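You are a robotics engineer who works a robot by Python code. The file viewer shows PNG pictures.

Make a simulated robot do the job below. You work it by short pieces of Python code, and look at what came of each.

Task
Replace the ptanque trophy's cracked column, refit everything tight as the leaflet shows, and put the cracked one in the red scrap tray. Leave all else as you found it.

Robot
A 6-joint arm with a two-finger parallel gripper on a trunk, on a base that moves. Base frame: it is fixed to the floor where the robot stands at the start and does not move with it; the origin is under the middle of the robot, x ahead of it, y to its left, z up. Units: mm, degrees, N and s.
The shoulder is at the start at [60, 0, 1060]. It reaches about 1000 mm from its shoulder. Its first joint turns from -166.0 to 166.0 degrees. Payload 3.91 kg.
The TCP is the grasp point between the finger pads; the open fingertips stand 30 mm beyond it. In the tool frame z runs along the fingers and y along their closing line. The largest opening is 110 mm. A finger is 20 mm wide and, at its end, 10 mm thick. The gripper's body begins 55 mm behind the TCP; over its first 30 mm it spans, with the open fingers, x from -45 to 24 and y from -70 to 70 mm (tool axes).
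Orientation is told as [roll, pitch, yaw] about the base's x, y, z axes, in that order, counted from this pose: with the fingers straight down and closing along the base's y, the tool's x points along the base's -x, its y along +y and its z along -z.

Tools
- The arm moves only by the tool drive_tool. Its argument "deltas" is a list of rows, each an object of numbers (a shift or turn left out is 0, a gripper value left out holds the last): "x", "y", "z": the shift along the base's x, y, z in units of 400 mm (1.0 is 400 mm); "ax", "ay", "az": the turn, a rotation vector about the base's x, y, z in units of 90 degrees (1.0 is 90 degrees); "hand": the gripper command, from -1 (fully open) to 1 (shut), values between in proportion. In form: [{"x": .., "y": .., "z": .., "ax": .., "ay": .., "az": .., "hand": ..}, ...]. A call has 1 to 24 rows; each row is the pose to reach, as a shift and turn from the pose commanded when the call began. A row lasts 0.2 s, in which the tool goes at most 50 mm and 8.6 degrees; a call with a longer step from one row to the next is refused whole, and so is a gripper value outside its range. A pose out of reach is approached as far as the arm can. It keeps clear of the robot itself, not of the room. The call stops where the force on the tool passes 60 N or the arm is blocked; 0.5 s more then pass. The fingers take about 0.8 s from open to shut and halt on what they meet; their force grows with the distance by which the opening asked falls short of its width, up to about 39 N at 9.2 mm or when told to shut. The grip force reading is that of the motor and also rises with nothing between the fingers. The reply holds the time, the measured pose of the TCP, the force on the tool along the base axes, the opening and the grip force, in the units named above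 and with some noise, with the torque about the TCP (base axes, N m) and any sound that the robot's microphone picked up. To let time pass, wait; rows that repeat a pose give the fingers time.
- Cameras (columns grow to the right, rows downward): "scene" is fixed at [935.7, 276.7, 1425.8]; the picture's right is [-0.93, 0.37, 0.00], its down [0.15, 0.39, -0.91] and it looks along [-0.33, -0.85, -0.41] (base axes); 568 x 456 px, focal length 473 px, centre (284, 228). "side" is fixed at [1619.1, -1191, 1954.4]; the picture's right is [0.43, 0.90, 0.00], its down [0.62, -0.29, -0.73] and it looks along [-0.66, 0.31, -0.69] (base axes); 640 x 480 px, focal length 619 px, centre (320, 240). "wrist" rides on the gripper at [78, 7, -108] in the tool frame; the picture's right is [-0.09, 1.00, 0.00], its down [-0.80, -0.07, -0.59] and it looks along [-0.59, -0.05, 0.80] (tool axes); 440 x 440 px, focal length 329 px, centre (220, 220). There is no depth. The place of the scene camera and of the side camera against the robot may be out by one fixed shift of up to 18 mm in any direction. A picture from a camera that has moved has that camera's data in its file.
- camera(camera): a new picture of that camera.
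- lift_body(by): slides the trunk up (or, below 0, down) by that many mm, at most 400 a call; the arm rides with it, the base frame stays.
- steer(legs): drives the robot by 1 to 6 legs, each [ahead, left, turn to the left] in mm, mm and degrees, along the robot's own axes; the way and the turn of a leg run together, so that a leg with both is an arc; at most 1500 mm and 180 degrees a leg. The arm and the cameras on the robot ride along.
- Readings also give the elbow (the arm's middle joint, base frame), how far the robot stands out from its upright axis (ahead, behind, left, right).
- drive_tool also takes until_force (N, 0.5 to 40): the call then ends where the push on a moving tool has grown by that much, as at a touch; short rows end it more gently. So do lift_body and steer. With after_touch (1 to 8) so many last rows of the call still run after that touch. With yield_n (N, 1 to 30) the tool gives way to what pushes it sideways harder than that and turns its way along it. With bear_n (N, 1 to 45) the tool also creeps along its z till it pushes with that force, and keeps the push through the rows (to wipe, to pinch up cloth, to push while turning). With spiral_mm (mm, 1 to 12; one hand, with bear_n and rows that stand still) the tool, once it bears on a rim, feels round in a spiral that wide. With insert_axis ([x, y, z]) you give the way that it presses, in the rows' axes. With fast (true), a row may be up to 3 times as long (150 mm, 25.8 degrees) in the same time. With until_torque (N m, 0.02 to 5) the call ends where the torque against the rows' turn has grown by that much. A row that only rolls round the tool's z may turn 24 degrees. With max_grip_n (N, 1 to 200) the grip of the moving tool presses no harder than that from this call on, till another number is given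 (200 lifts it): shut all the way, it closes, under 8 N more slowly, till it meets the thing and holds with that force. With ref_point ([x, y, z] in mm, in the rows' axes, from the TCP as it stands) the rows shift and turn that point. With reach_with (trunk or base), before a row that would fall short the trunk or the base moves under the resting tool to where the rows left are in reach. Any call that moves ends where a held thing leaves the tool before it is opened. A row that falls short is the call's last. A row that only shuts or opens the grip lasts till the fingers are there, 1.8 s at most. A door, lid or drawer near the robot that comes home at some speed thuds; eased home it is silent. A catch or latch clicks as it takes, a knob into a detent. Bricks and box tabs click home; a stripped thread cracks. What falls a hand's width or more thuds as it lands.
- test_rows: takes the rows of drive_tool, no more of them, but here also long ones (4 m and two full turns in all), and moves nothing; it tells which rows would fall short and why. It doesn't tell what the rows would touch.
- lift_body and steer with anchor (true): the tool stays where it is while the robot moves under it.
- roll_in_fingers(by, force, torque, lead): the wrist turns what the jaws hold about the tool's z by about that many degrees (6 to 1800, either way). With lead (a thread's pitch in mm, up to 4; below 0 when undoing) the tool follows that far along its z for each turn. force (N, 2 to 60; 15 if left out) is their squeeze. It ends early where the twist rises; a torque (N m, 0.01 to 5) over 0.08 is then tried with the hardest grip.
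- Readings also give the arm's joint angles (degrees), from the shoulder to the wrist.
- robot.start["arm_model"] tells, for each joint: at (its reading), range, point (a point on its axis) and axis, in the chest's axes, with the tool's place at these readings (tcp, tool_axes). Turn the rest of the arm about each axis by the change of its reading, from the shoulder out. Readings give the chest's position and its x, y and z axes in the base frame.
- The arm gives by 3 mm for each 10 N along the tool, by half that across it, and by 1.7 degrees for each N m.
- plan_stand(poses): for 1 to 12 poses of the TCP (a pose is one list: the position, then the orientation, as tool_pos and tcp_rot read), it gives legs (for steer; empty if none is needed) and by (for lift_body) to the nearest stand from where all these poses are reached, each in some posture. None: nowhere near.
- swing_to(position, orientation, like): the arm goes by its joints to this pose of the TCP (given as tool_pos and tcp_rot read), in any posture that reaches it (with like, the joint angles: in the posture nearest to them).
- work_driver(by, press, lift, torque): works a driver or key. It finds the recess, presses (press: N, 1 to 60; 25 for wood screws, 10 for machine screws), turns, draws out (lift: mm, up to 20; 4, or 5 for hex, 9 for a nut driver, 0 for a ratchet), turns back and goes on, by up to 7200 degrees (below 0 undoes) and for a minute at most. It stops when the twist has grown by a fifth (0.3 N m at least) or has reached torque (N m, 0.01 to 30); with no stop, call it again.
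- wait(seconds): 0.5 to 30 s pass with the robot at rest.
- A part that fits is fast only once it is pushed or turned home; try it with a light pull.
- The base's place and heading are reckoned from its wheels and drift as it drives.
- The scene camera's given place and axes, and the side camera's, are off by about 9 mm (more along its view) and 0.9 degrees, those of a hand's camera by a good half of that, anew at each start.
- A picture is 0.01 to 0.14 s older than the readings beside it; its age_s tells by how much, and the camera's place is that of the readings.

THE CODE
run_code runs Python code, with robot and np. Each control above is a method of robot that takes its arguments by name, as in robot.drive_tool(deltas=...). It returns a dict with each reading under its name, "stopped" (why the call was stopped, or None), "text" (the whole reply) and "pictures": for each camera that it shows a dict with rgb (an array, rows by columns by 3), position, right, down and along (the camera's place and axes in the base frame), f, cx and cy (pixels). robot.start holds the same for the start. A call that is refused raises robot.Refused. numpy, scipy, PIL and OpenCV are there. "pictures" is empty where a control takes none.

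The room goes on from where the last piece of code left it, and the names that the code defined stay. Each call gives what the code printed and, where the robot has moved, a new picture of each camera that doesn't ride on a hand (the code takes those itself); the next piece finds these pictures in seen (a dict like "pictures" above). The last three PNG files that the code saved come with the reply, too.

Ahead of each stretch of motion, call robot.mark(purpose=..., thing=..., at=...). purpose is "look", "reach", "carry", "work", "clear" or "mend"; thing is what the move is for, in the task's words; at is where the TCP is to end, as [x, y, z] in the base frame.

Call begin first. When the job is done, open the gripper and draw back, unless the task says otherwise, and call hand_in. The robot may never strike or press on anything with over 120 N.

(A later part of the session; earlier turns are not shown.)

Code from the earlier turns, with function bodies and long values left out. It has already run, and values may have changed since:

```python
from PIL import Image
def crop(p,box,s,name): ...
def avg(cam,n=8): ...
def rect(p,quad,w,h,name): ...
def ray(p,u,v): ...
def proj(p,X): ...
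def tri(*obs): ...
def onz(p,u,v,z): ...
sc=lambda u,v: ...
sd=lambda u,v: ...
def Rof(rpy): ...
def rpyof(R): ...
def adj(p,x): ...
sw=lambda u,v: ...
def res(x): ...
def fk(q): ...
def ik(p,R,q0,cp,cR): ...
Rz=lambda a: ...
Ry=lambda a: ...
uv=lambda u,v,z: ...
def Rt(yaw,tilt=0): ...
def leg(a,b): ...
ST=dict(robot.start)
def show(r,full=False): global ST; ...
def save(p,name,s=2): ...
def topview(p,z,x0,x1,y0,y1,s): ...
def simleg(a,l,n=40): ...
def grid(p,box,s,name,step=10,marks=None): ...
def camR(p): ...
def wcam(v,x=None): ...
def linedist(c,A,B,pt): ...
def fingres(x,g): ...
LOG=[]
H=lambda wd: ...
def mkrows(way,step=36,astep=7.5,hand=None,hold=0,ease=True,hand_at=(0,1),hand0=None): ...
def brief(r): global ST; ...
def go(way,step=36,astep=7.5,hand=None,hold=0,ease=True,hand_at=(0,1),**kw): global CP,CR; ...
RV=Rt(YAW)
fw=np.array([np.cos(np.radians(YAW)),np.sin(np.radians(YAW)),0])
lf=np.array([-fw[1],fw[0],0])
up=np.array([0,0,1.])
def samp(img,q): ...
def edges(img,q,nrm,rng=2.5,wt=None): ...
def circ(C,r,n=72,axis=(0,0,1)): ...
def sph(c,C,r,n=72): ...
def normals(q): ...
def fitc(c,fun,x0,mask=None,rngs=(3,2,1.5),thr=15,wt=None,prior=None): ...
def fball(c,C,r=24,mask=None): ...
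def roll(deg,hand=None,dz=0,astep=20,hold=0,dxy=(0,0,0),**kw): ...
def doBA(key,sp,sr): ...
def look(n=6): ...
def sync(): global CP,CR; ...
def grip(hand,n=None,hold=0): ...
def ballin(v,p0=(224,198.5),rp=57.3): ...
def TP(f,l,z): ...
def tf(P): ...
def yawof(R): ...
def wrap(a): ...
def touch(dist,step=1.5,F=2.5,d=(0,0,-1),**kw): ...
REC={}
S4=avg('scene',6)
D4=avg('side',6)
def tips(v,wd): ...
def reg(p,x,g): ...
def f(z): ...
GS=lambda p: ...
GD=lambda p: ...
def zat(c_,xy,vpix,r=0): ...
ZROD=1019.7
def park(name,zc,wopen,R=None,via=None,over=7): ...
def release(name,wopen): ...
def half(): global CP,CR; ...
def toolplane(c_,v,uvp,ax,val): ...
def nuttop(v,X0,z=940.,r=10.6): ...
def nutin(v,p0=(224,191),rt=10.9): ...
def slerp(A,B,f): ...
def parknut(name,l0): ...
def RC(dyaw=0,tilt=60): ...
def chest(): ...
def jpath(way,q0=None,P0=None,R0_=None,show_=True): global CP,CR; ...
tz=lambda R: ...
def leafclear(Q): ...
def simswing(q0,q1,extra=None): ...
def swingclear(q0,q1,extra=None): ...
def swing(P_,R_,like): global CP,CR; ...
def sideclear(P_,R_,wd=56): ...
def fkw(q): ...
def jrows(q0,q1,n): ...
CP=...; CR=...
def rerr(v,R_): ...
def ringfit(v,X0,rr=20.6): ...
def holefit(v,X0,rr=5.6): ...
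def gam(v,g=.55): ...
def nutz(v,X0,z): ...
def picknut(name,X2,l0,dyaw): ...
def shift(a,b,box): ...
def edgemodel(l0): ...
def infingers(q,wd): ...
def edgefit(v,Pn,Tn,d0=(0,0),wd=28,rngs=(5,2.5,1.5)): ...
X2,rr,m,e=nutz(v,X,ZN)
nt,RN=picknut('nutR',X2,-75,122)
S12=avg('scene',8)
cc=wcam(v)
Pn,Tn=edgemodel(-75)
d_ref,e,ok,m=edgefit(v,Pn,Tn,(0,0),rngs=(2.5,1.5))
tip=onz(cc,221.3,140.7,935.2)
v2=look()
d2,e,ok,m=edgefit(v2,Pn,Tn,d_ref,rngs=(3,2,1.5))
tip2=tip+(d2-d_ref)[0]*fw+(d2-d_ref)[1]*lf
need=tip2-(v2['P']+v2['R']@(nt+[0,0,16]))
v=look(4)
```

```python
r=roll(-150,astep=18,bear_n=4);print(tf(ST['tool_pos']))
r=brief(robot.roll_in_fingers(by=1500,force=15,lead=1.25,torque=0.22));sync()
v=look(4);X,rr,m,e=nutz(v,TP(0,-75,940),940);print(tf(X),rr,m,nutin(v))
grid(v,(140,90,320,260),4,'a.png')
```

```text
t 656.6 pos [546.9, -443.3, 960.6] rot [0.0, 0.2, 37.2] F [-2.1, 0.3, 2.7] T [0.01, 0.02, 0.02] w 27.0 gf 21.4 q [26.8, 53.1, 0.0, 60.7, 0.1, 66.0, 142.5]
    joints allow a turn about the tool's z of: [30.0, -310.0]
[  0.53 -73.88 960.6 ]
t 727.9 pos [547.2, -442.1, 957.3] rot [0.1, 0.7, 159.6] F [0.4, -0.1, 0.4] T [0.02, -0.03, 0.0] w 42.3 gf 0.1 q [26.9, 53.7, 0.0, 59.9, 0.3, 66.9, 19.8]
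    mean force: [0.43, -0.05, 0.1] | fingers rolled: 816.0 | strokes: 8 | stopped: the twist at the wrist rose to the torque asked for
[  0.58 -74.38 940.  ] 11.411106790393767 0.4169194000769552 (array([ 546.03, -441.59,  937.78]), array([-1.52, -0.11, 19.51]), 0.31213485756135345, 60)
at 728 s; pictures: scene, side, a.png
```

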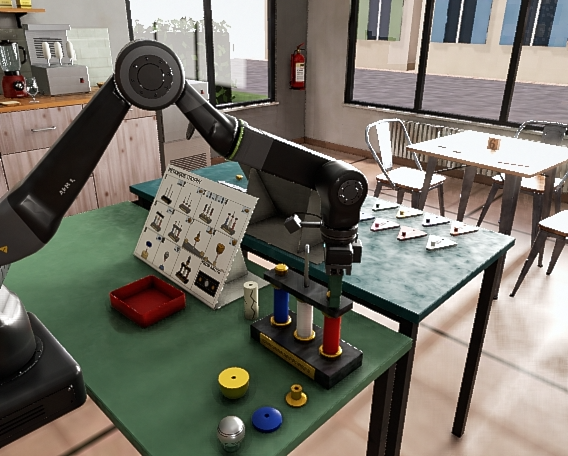

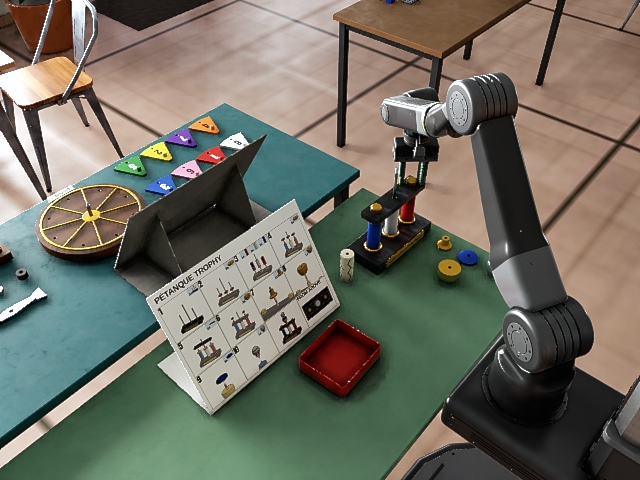

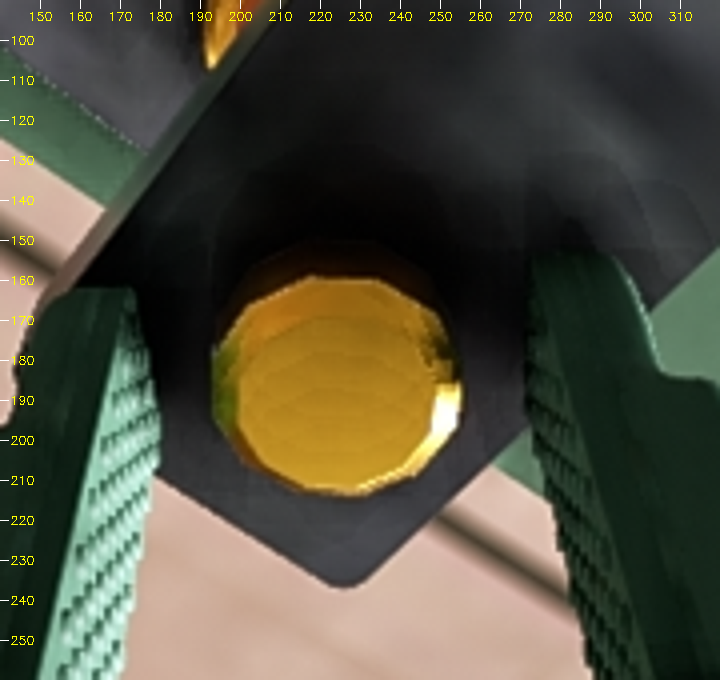

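```python
def holez(v,X0,z,rr=4.45):
    cc=wcam(v);x,e,m=fitc(cc,lambda x:circ([x[0],x[1],z],x[2]),[X0[0],X0[1],rr],rngs=(4,2,1.3),thr=10);return np.array([x[0],x[1],z]),x[2],m,e
def axisfix(v):
    a=[nutz(v,TP(0,l_,940),940) for l_ in(-75,75)];return (a[0][0]+a[1][0])/2,[np.round(tf(x[0]),1) for x in a],[round(x[2],2) for x in a]
for k in('stem_off','cup_off','lid_off'): 
    X,pp,m=axisfix(REC[k]);print(k,tf(X),pp,m,'tool',tf(REC[k]['P']))
ZS=808.3-20.3
v=REC['stem_park'];XS,rr,m,e=holez(v,onz(wcam(v),224,186.5,ZS),ZS);print(tf(XS),rr,m,v['R'].T@(XS-v['P']))
v=REC['stem_off'];X,rr,m,e=holez(v,onz(wcam(v),224,186.5,v['P'][2]-20.3),v['P'][2]-20.3);print('off',tf(X),v['R'].T@(X-v['P']))
robot.mark(purpose='reach',thing="trophy's stem",at=[XS[0],XS[1],808.3])
go([(CP+up*45,None),(TP(-90,-90,995),slerp(CR,RV,.6)),(XS+up*130,RV),(XS+up*52,RV)],hand=H(42))
v=look();X2,rr,m,e=holez(v,XS,ZS);print(tf(X2),rr,m,tf(v['P']))
grid(v,(140,60,330,260),3,'a.png',marks=e)
D12=avg('side',8)
Image.fromarray(np.hstack([grid(D4,(360,165,430,230),9,None,5),grid(D12,(360,165,430,230),9,None,5)])).save('b.png')
```

```text
stem_off [  0.36  -0.42 940.  ] [array([  0.6, -75.7, 940. ]), array([  0.1,  74.9, 940. ])] [0.17, 0.18] tool [   0.51   -0.8  1079.  ]
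cup_off [  0.07  -0.35 940.  ] [array([  0.8, -75. , 940. ]), array([ -0.7,  74.3, 940. ])] [0.36, 0.18] tool [   0.64   -0.53 1084.6 ]
lid_off [  0.79  -0.83 940.  ] [array([  1. , -76.2, 940. ]), array([  0.5,  74.6, 940. ])] [0.2, 0.21] tool [  -0.4    -0.36 1062.3 ]
[-119.    -95.42  788.  ] 4.513333729592844 0.07912055996937856 [ 0.38  0.02 20.3 ]
off [   0.02   -0.81 1058.7 ] [ 0.37 -0.05 20.3 ]
t 730.4 pos [644.2, -371.8, 841.3] rot [0.1, -0.2, -154.4] F [-0.5, -0.5, 0.5] T [0.0, 0.0, 0.0] w 42.3 gf 0.1 q [34.4, 55.9, 0.0, 80.6, 0.1, 43.4, -33.4]
    joints allow a turn about the tool's z of: [200.0, -140.0]
[-117.55  -94.96  788.  ] 4.4686131688523725 0.06495750731341957 [-118.11  -96.32  841.3 ]
at 730 s; pictures: scene, side, a.png, b.png
```

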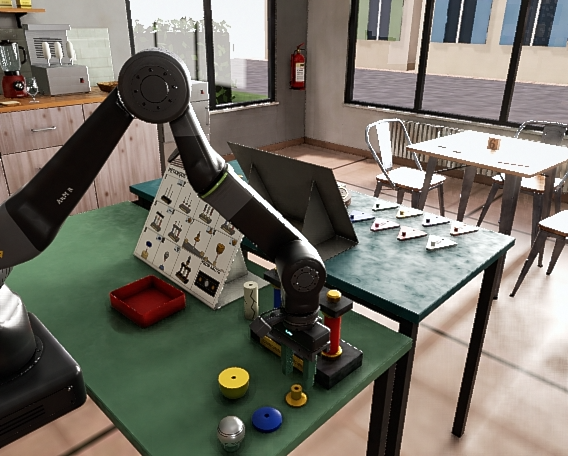

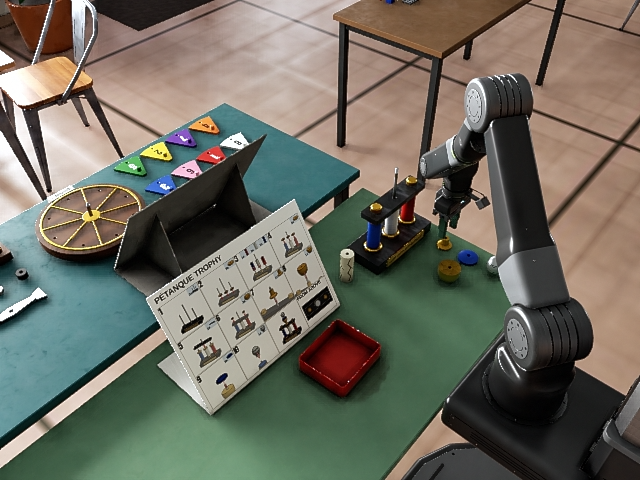

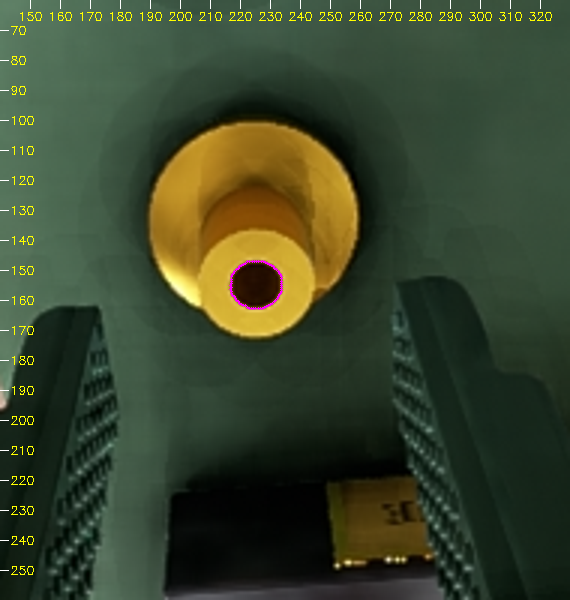

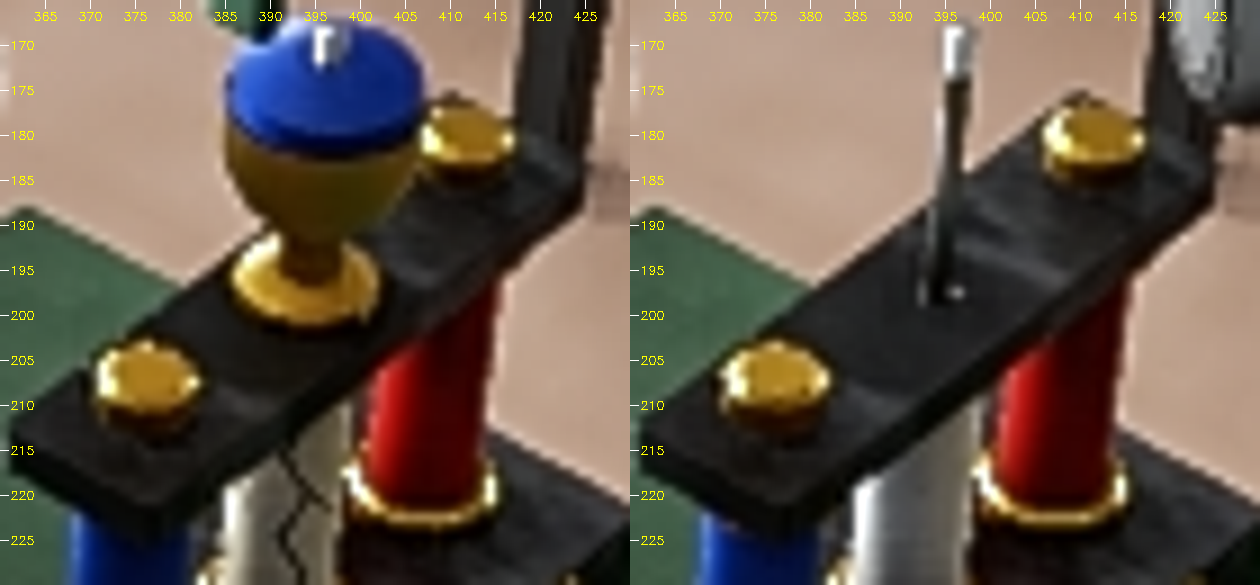

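```python
def pickpart(name,X2,zg,wopen,force,wrange):
    half()
    go([(np.r_[X2[:2],zg],RV)],step=14,hand=H(wopen))
    r=grip(1,force,hold=1);assert wrange[0]<r['grip_width']<wrange[1]
    v=look();X3,rr,m,e=holez(v,X2,X2[2]);t=v['R'].T@(X3-v['P']);print('in hand',t,rr,m,rerr(v,RV));REC[name+'_pick']=v
    return t,v['R'].T@up
def hover(name,t,axv,hgt,Rh=None):
    Rh=RV if Rh is None else Rh
    zh=ZROD+t[2]+hgt+3.5;off=-(Rh@(t-axv*hgt))*[1,1,0];f0,l0,_=tf(CP)
    go([(CP+up*100,RV),(TP(max(f0,-130)+20,l0*.5,zh+10),slerp(RV,Rh,.7)),(TP(-8,0,zh+22)+off,Rh),(TP(0.2,-.3,zh+15)+off,Rh),(TP(0.2,-.3,zh)+off,Rh)])
    return align(name,t,axv,hgt)
def align(name,t,axv,hgt):
    v=look();REC[name+'_hover']=v;A,pp,m=axisfix(v)
    X3,rr,m2,e=holez(v,v['P']+v['R']@t,(v['P']+v['R']@t)[2]);t2=v['R'].T@(X3-v['P'])
    bot=v['P']+v['R']@(t2-axv*hgt);need=(A-bot)*[1,1,0]
    print('axis',tf(A),pp,m,'in hand',t2,'bottom',tf(bot),'need',need@fw,need@lf,rerr(v,RV))
    return need
t_,axv=pickpart('stem',(XS+X2)/2,808.3,36,20,(17,23))
robot.mark(purpose='carry',thing="trophy's stem (onto the long rod)",at=TP(0,0,975).tolist())
need=hover('stem',t_,axv,30.3)
grid(avg('scene',6),(280,205,350,300),9,'b.png',5)
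```

```text
t 731.6 pos [644.2, -371.7, 807.7] rot [0.1, -0.1, -154.4] F [0.4, -0.3, -0.4] T [-0.02, 0.01, 0.02] w 35.4 gf 0.1 q [34.3, 59.5, 0.0, 80.2, 0.2, 40.2, -33.3]
    joints allow a turn about the tool's z of: [200.0, -140.0]
t 733.1 pos [643.9, -371.4, 807.8] rot [0.2, -0.1, -154.4] F [-0.2, -1.4, 0.4] T [-0.02, 0.03, 0.0] w 19.7 gf 19.2 q [34.3, 59.5, 0.0, 80.1, 0.2, 40.3, -33.4]
    mean force: [0.29, -0.04, -0.01] | joints allow a turn about the tool's z of: [200.0, -140.0]
in hand [ 0.57 -0.04 19.8 ] 4.518647625206111 0.0629701816699903 [ 0.2 -0.1  0. ]
t 736.2 pos [577.7, -509.2, 1073.7] rot [0.1, -0.1, -154.5] F [0.5, 0.5, -0.5] T [-0.02, 0.0, 0.04] w 19.7 gf 19.1 q [20.2, 42.2, 0.0, 61.3, 0.1, 76.5, -19.1]
    joints allow a turn about the tool's z of: [190.0, -150.0]
axis [ -0.17  -0.77 940.  ] [array([  0.2, -75.5, 940. ]), array([ -0.6,  74. , 940. ])] [0.41, 0.38] in hand [ 0.56 -0.03 19.8 ] bottom [   0.71   -1.19 1023.6 ] need -0.8782132765566617 0.41950053663272113 [ 0.1 -0.1 -0.1]
at 736 s; pictures: scene, side, b.png
```

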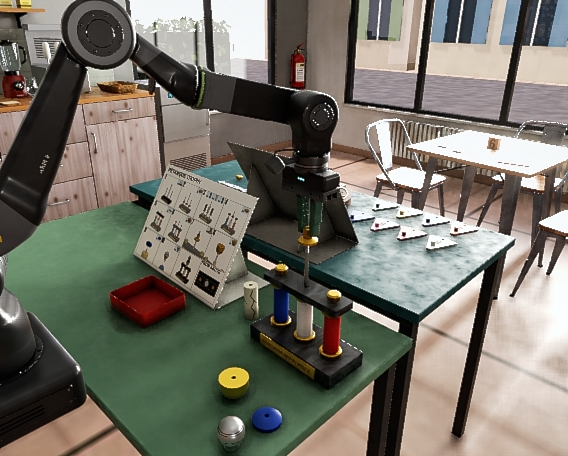

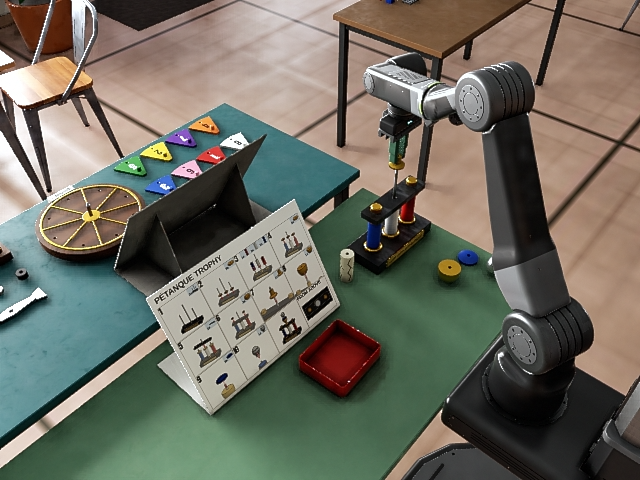

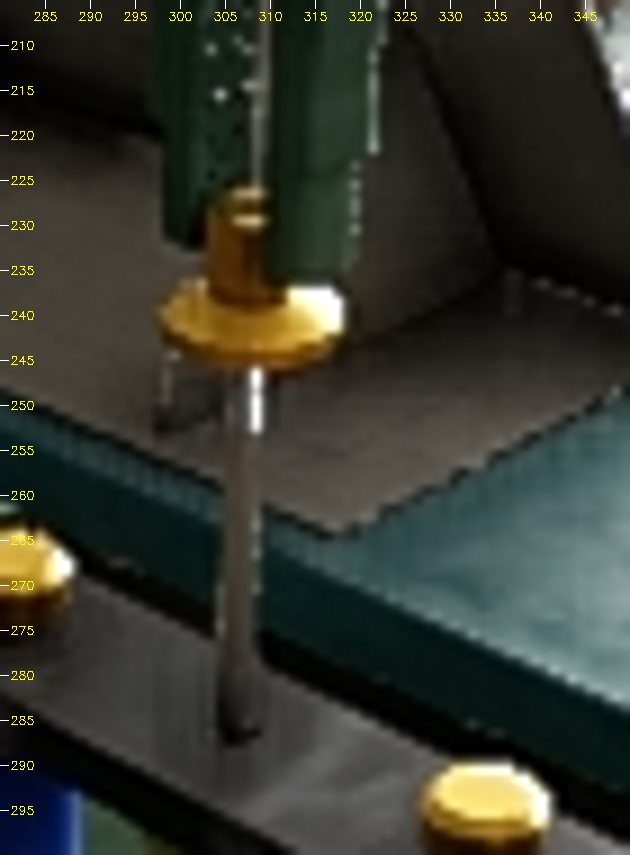

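```python
def thread(need,zseat,first=17):
    r=go([(CP+need-up*2,None),(CP+need-up*first,None)],step=1.4,ease=False,until_force=3.5);print(tf(ST['tool_pos']))
    if r['stopped']: return False
    return slide(zseat)
def slide(zseat):
    dz=ST['tool_pos'][2]-zseat-5
    if dz>2:
        r=go([(CP-up*dz,None)],step=8,until_force=8);print(tf(ST['tool_pos']))
        if r['stopped']: return False
    r=touch(ST['tool_pos'][2]-zseat+7,1.5,3.5);print(tf(ST['tool_pos']))
    return bool(r['stopped']) and abs(ST['tool_pos'][2]-zseat)<2.6
ok=thread(-fw*.7+lf*.55,974.2);print(ok)
v=look(4);grid(v,(150,60,300,280),4,'a.png')
```

```text
t 739.3 pos [578.5, -510.2, 1055.1] rot [0.1, -0.2, -154.4] F [0.4, -0.6, 0.4] T [0.01, -0.01, 0.02] w 19.7 gf 18.8 q [20.3, 42.8, 0.0, 63.3, 0.1, 73.8, -19.2]
    joints allow a turn about the tool's z of: [190.0, -150.0]
[   0.94    0.11 1055.1 ]
t 742.9 pos [578.7, -510.9, 980.6] rot [0.1, -0.1, -154.4] F [0.0, 0.0, 0.3] T [-0.01, -0.02, -0.02] w 19.7 gf 18.4 q [20.2, 47.8, 0.0, 67.7, 0.1, 64.5, -19.2]
    joints allow a turn about the tool's z of: [190.0, -150.0]
[  1.06   0.82 980.6 ]
t 744.8 pos [578.6, -509.6, 973.2] rot [0.1, -0.2, -154.4] F [-1.0, -0.6, 0.7] T [0.01, 0.04, -0.02] w 19.7 gf 18.5 q [20.3, 48.2, 0.0, 68.2, 0.1, 63.5, -19.2]
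    joints allow a turn about the tool's z of: [190.0, -150.0] | stopped in row 7: the force on the tool changed by as much as was asked; the commanded pose now lies on the row's line, as far along as the tool got
[  0.59  -0.39 973.2 ]
True
at 745 s; pictures: scene, side, a.png
```

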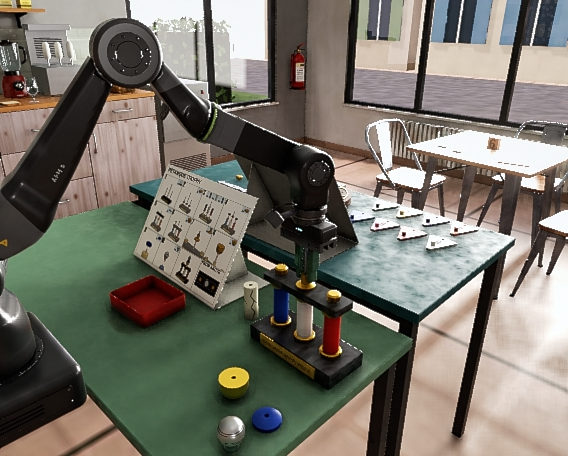

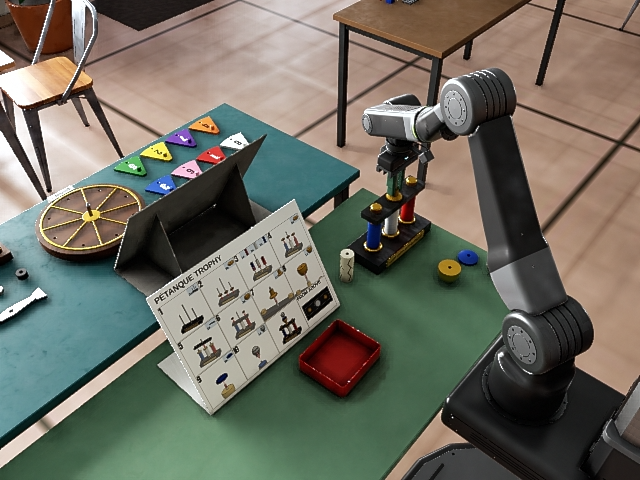

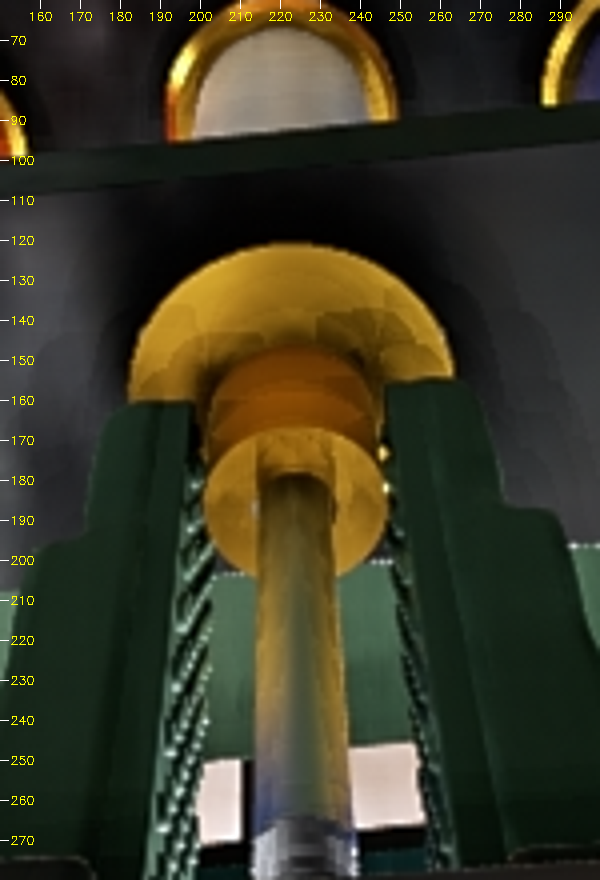

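```python
release("trophy's stem",40)
ZC=813.9-14.7
v=REC['cup_park'];XC,rr,m,e=holez(v,onz(wcam(v),224.3,194.5,ZC),ZC);print(tf(XC),rr,m,v['R'].T@(XC-v['P']))
robot.mark(purpose='reach',thing="trophy's cup",at=[XC[0],XC[1],814])
go([(CP+up*25,None),(TP(-110,0,1005),RV),(XC+up*125,RV),(XC+up*58,RV)],hand=H(76),hand_at=(.45,1))
v=look();X2,rr,m,e=holez(v,XC,ZC);print(tf(X2),rr,m,tf(v['P']))
assert np.linalg.norm(X2-XC)<3 and m<.3
t_,axv=pickpart('cup',(XC+X2)/2,814,72,20,(57,61))
robot.mark(purpose='carry',thing="trophy's cup (onto the long rod)",at=TP(0,0,1008).tolist())
need=hover('cup',t_,axv,40.3)
grid(avg('scene',6),(280,205,350,300),9,'b.png',5)
grid(REC['cup_hover'],(80,40,370,290),3,'a.png',20)
```

```text
t 745.3 pos [579.6, -511.0, 974.2] rot [0.1, -0.2, -154.4] F [-0.4, -0.6, -0.2] T [0.01, -0.01, 0.0] w 40.1 gf 0.0 q [20.2, 48.1, 0.0, 68.3, 0.1, 63.5, -19.2]
    mean force: [-0.73, 0.48, 0.06] | joints allow a turn about the tool's z of: [190.0, -150.0]
[-195.51   -0.1   799.2 ] 4.496933632500015 0.06496461908071868 [-0.11  0.1  14.8 ]
t 747.8 pos [757.8, -425.6, 856.1] rot [-0.1, 0.2, -154.6] F [0.6, -0.3, -0.7] T [-0.01, 0.02, 0.0] w 75.7 gf 0.1 q [29.0, 45.8, 0.0, 103.1, -0.5, 31.1, -27.4]
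    joints allow a turn about the tool's z of: [200.0, -140.0]
[-195.54    0.63  799.2 ] 4.463548777836777 0.08297731702795985 [-197.32    1.28  856.1 ]
t 749.3 pos [755.1, -426.5, 813.8] rot [0.0, 0.3, -154.6] F [0.1, 0.3, 0.0] T [-0.01, -0.01, 0.01] w 72.0 gf 0.2 q [29.0, 51.7, 0.0, 102.3, -0.6, 26.1, -27.3]
    joints allow a turn about the tool's z of: [200.0, -140.0]
t 750.4 pos [754.8, -426.5, 813.3] rot [-0.1, 0.2, -154.6] F [-0.8, 0.7, -0.1] T [0.0, 0.01, 0.01] w 59.2 gf 18.7 q [28.9, 51.8, 0.0, 102.4, -0.6, 25.9, -27.2]
    mean force: [-0.04, 0.06, 0.24] | joints allow a turn about the tool's z of: [200.0, -140.0]
in hand [ 1.06 -0.02 14.1 ] 4.428970643074484 0.07216534440413983 [-0.1  0.2 -0.2]
t 753.4 pos [578.1, -509.3, 1079.6] rot [-0.1, 0.2, -154.6] F [0.1, 0.5, -0.4] T [0.0, 0.03, -0.01] w 59.2 gf 17.8 q [20.3, 41.6, 0.0, 61.3, -0.3, 77.0, -19.1]
    joints allow a turn about the tool's z of: [190.0, -150.0]
axis [  0.95   0.65 940.  ] [array([  1.1, -74.8, 940. ]), array([  0.8,  76.1, 940. ])] [0.19, 0.24] in hand [ 1.04 -0.02 14.1 ] bottom [  -0.18   -0.92 1025.2 ] need 1.1299593702338349 1.575321492637187 [-0.1  0.2 -0.2]
at 753 s; pictures: scene, side, b.png, a.png
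```

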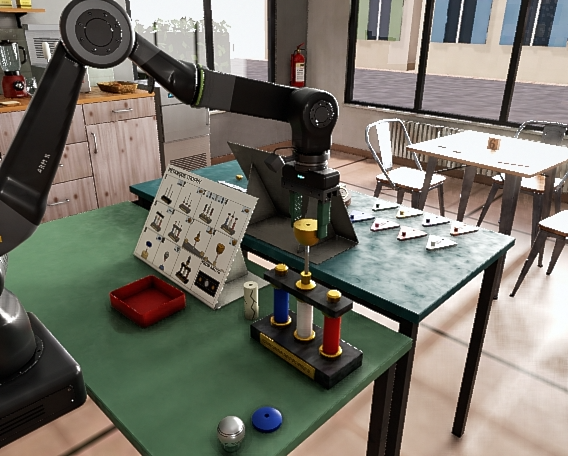

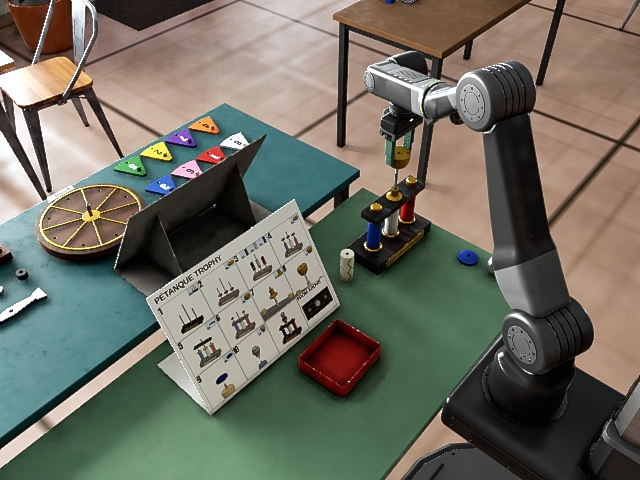

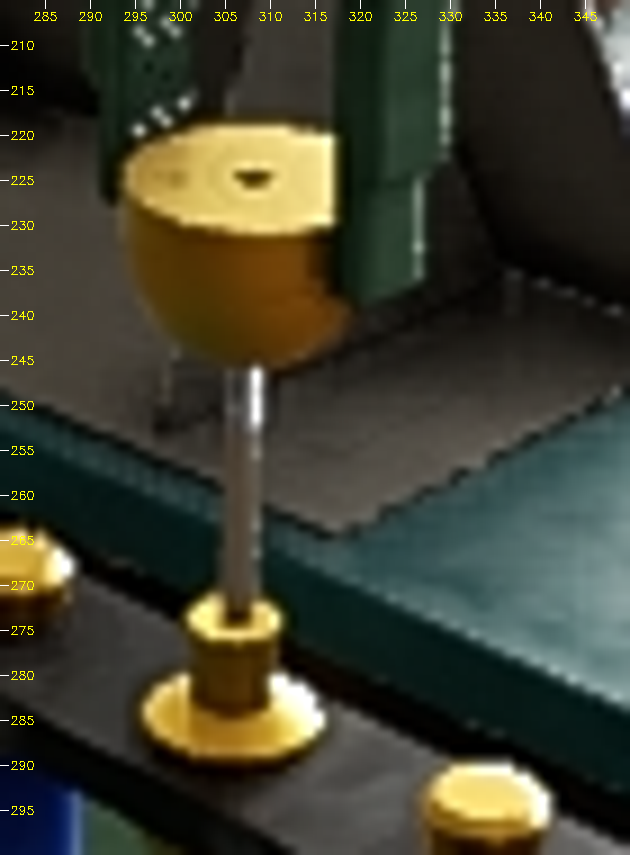

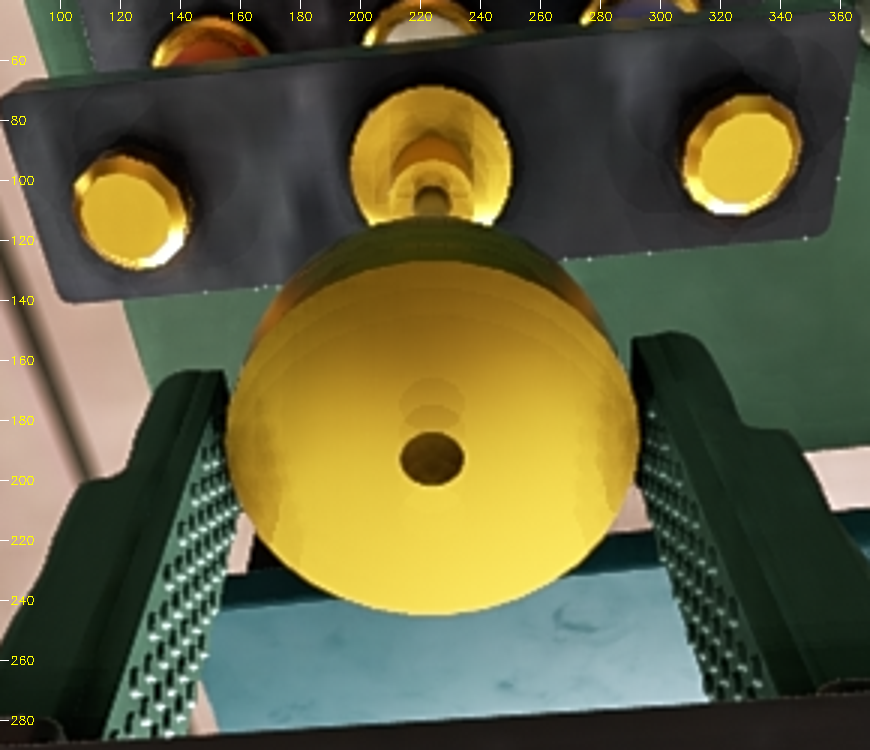

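```python
ok=thread(fw*.8+lf*.9,993.5+14.1,first=19);print(ok)
v=look(4);grid(v,(120,60,330,280),3.5,'a.png')
```

```text
t 755.4 pos [578.1, -509.7, 1071.6] rot [-0.1, 0.3, -154.6] F [0.1, 0.8, 0.4] T [0.01, -0.07, -0.01] w 59.2 gf 18.1 q [20.1, 42.2, 0.0, 61.4, -0.3, 76.5, -18.9]
    joints allow a turn about the tool's z of: [190.0, -150.0] | stopped in row 7: the force on the tool changed by as much as was asked; the commanded pose now lies on the row's line, as far along as the tool got
[   1.08   -0.52 1071.6 ]
False
at 755 s; pictures: scene, side, a.png
```

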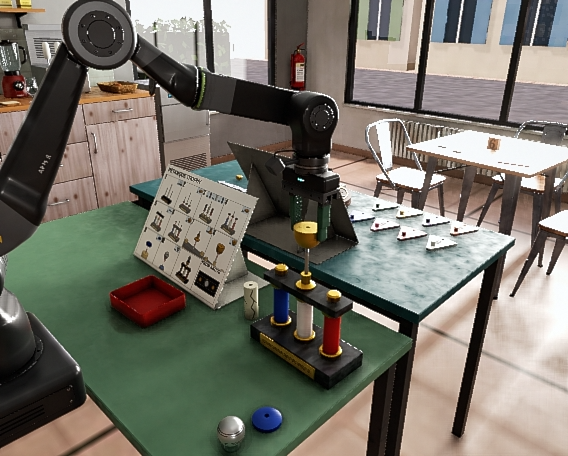

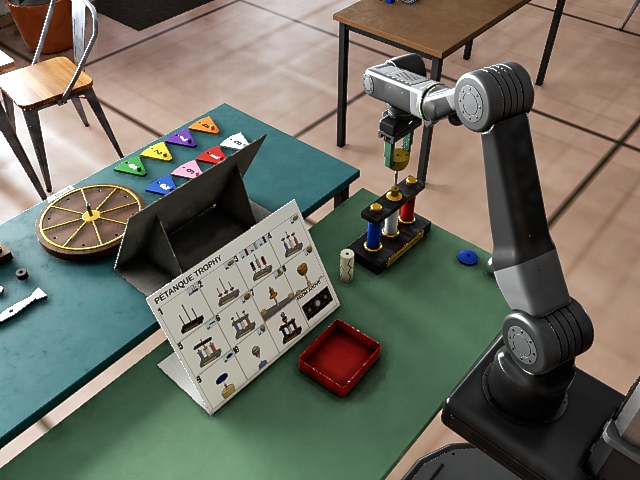

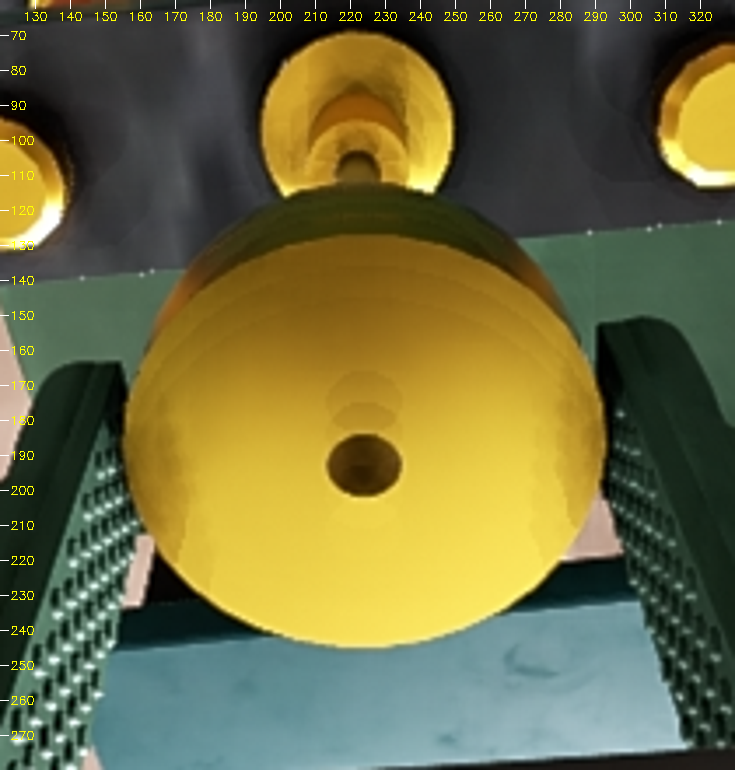

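```python
import inspect
print(tf(CP), t_, axv)
v=look()
from PIL import Image
Image.fromarray(v['rgb']).resize((880,880),Image.LANCZOS).save('w.png')
print(tf(v['P']))
```

```text
[   1.08   -0.52 1071.6 ] [ 1.06 -0.02 14.1 ] [ 0. -0. -1.]
[   1.08   -0.52 1071.6 ]
at 755 s; pictures: w.png
```

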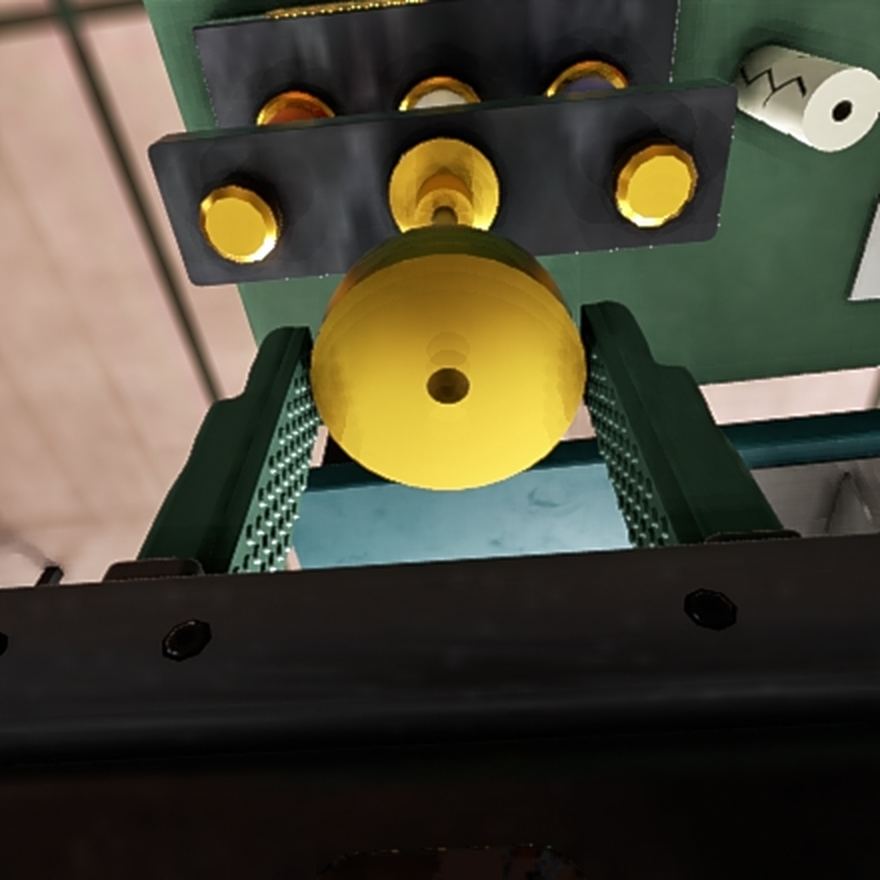

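```python
for L in LOG[-4:]:
    print(L['clock'],tf(L['tool_pos']),L['tcp_rot'],L['wrist_force'],L['ft_torque'],L['stopped'])
need=align('cup2',t_,axv,40.3)
print(need)
S=GS();D=GD()
print(S.keys() if hasattr(S,'keys') else type(S))
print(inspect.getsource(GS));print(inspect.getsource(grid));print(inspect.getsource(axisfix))
```

```text
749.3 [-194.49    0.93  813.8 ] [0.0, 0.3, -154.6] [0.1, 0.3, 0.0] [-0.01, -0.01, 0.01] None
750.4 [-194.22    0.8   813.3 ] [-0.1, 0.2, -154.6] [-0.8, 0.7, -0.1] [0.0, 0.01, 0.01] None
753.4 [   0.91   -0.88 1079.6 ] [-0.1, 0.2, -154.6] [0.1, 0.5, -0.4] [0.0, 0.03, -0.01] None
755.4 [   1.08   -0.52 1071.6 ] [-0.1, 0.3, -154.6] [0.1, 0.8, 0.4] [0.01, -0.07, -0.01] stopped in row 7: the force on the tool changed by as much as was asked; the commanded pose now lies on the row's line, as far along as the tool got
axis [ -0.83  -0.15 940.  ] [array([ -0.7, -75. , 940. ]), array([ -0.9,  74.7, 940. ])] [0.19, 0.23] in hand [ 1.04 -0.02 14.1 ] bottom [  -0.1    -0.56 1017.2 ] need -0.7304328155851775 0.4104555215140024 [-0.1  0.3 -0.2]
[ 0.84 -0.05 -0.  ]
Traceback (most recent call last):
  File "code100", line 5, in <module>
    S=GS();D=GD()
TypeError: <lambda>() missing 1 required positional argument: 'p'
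at 755 s; pictures: none, as the robot has not moved
```

```python
robot.mark(purpose='carry',thing='cup',at=TP(0.5,-0.2,1007.6).tolist())
r=go([(CP+need*0.7-up*1.5,None),(CP+need*0.7-up*14,None)],step=1.4,ease=False,until_force=6);print(tf(ST['tool_pos']))
if not r['stopped']:
    print(slide(1007.6))
v=look();Image.fromarray(v['rgb']).resize((880,880),Image.LANCZOS).save('w.png')
```

```text
t 757.9 pos [578.9, -509.5, 1057.1] rot [-0.1, 0.3, -154.6] F [1.5, 1.3, -0.4] T [0.06, -0.04, 0.01] w 59.2 gf 18.9 q [20.1, 42.9, 0.0, 62.7, -0.3, 74.5, -18.9]
    joints allow a turn about the tool's z of: [190.0, -150.0]
[   0.27   -0.35 1057.1 ]
t 760.1 pos [578.3, -511.2, 1014.9] rot [-0.1, 0.3, -154.6] F [3.3, 3.2, 1.1] T [0.04, -0.02, 0.01] w 59.2 gf 18.2 q [20.1, 45.6, 0.0, 65.6, -0.4, 69.0, -18.8]
    joints allow a turn about the tool's z of: [190.0, -150.0]
[   1.55    0.92 1014.9 ]
t 761.9 pos [577.2, -510.0, 1008.4] rot [-0.1, 0.2, -154.6] F [2.2, 1.6, 0.1] T [0.01, -0.02, -0.01] w 59.2 gf 18.3 q [20.1, 45.9, 0.0, 66.0, -0.3, 68.2, -18.9]
    joints allow a turn about the tool's z of: [190.0, -150.0] | stopped in row 6: the force on the tool changed by as much as was asked; the commanded pose now lies on the row's line, as far along as the tool got
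[   2.02   -0.64 1008.4 ]
True
at 762 s; pictures: scene, side, w.png
```

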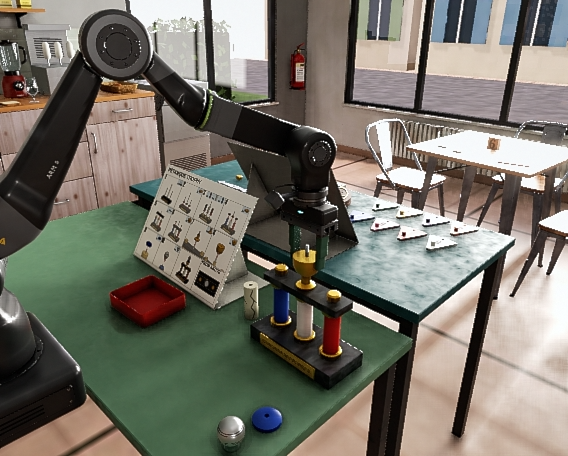

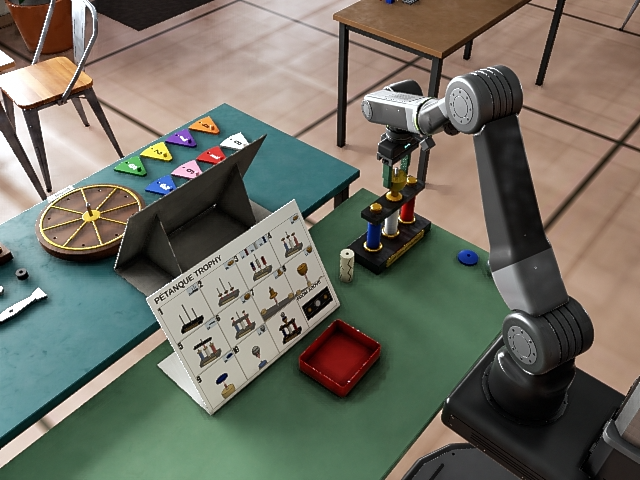

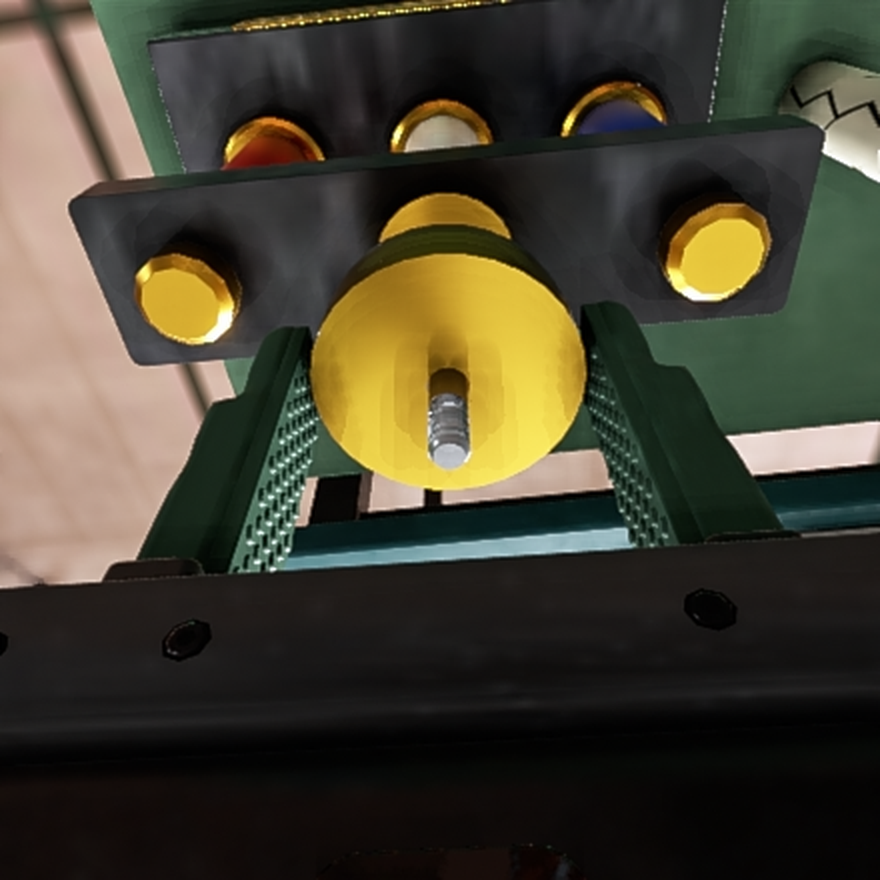

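```python
vp=REC['lid_park'];print(tf(vp['P']))
Xl0=onz(wcam(vp),224,191,772.7);Xl0,rr,m,e=holez(vp,Xl0,772.7);print(tf(Xl0),rr,m,vp['R'].T@(Xl0-vp['P']))
release('cup',74)
robot.mark(purpose='reach',thing='blue lid',at=[Xl0[0],Xl0[1],790.7])
go([(CP+up*52,RV),(TP(-60,-25,1072),RV),(TP(-160,-78,1000),RV),(np.r_[Xl0[:2],880],RV),(np.r_[Xl0[:2],830],RV)],hand=H(70),hand_at=(0.4,0.8))
v=look();Image.fromarray(v['rgb']).resize((880,880),Image.LANCZOS).save('w.png')
Xl,rr,m,e=holez(v,Xl0,772.7);print(tf(Xl),rr,m,tf(v['P']))
```

```text
[-196.85  -95.41  790.7 ]
[-196.3   -95.39  772.7 ] 4.510698825882461 0.06781058819012417 [-0.55  0.02 18.  ]
t 763.0 pos [577.5, -510.4, 1008.6] rot [-0.1, 0.3, -154.6] F [0.5, -0.8, -0.2] T [0.01, 0.01, 0.01] w 73.9 gf 0.0 q [20.1, 45.8, 0.0, 66.1, -0.3, 68.3, -18.9]
    mean force: [0.5, 0.83, 0.02] | joints allow a turn about the tool's z of: [190.0, -150.0]
t 766.1 pos [718.2, -339.6, 829.8] rot [0.1, -0.2, -154.0] F [0.3, -1.2, -0.4] T [-0.01, 0.02, 0.0] w 70.2 gf 0.1 q [39.5, 52.8, 0.0, 91.9, 0.2, 35.1, -39.0]
    joints allow a turn about the tool's z of: [210.0, -130.0]
[-196.04  -94.65  772.7 ] 4.475241763098682 0.0717561967361442 [-198.76  -93.39  829.8 ]
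at 766 s; pictures: scene, side, w.png
```

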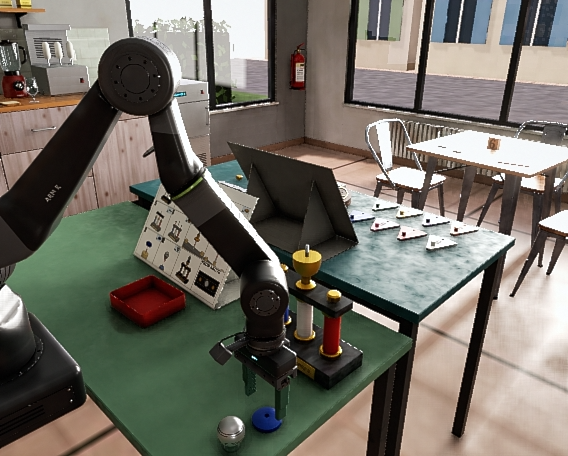

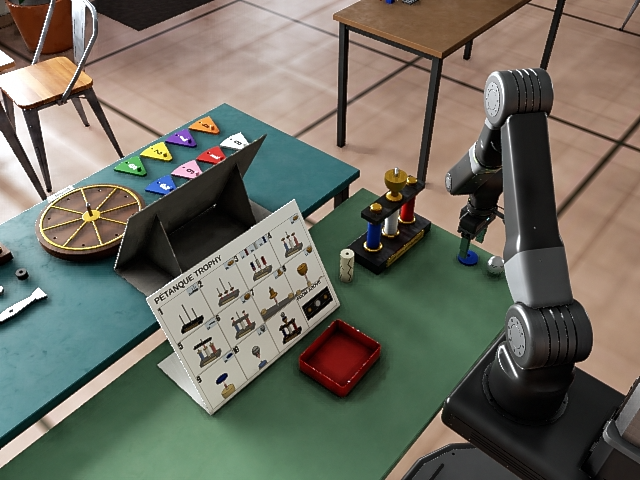

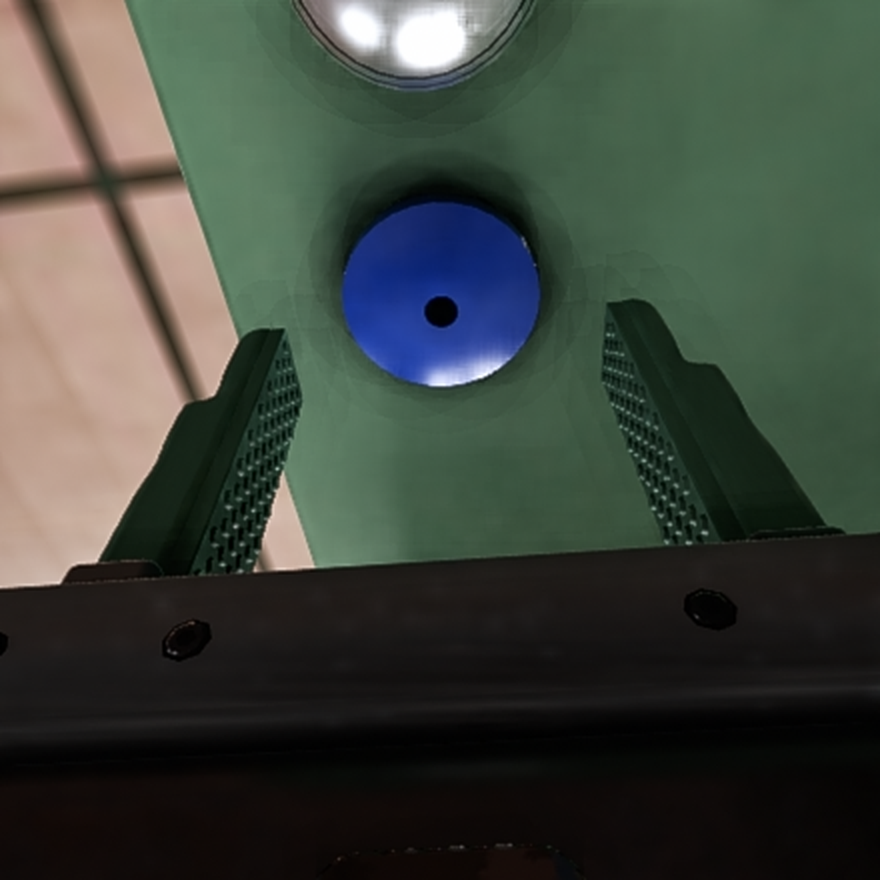

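```python
t_,axv=pickpart('lid',Xl,791.2,70,15,(53,57))
print(tf(ST['tool_pos']))
robot.mark(purpose='carry',thing='blue lid',at=TP(0,0,1025.6).tolist())
need=hover('lid',t_,axv,14)
v=REC['lid_hover'];Image.fromarray(v['rgb']).resize((880,880),Image.LANCZOS).save('w.png')
```

```text
t 767.3 pos [715.1, -338.7, 790.8] rot [0.1, -0.1, -154.0] F [0.2, -0.8, 0.2] T [0.03, -0.01, -0.01] w 70.2 gf 0.0 q [39.4, 57.9, 0.0, 90.8, 0.2, 31.1, -39.0]
    joints allow a turn about the tool's z of: [210.0, -130.0]
t 769.1 pos [715.6, -338.7, 791.3] rot [-0.2, -0.2, -154.5] F [0.8, 0.2, -0.5] T [0.0, -0.01, 0.0] w 54.7 gf 13.7 q [39.4, 57.7, 0.0, 91.0, 0.2, 30.9, -38.5]
    mean force: [0.12, -0.06, -0.09] | joints allow a turn about the tool's z of: [210.0, -130.0]
in hand [-0.99  0.   18.6 ] 4.494008610126719 0.07636626895084625 [-0.2 -0.2 -0.1]
[-196.81  -95.32  791.3 ]
t 772.3 pos [580.1, -508.8, 1054.7] rot [-0.2, -0.2, -154.5] F [0.7, -0.4, -0.8] T [0.03, 0.01, 0.03] w 54.7 gf 14.0 q [20.3, 42.5, 0.0, 63.6, 0.0, 73.5, -19.2]
    joints allow a turn about the tool's z of: [190.0, -150.0]
axis [ -1.13   0.37 940.  ] [array([ -0.8, -74.1, 940. ]), array([ -1.4,  74.9, 940. ])] [0.19, 0.23] in hand [-0.97  0.01 18.6 ] bottom [  -0.07   -0.52 1022.1 ] need -1.0565517166966423 0.8975286857835965 [-0.2 -0.2 -0.1]
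at 772 s; pictures: scene, side, w.png
```

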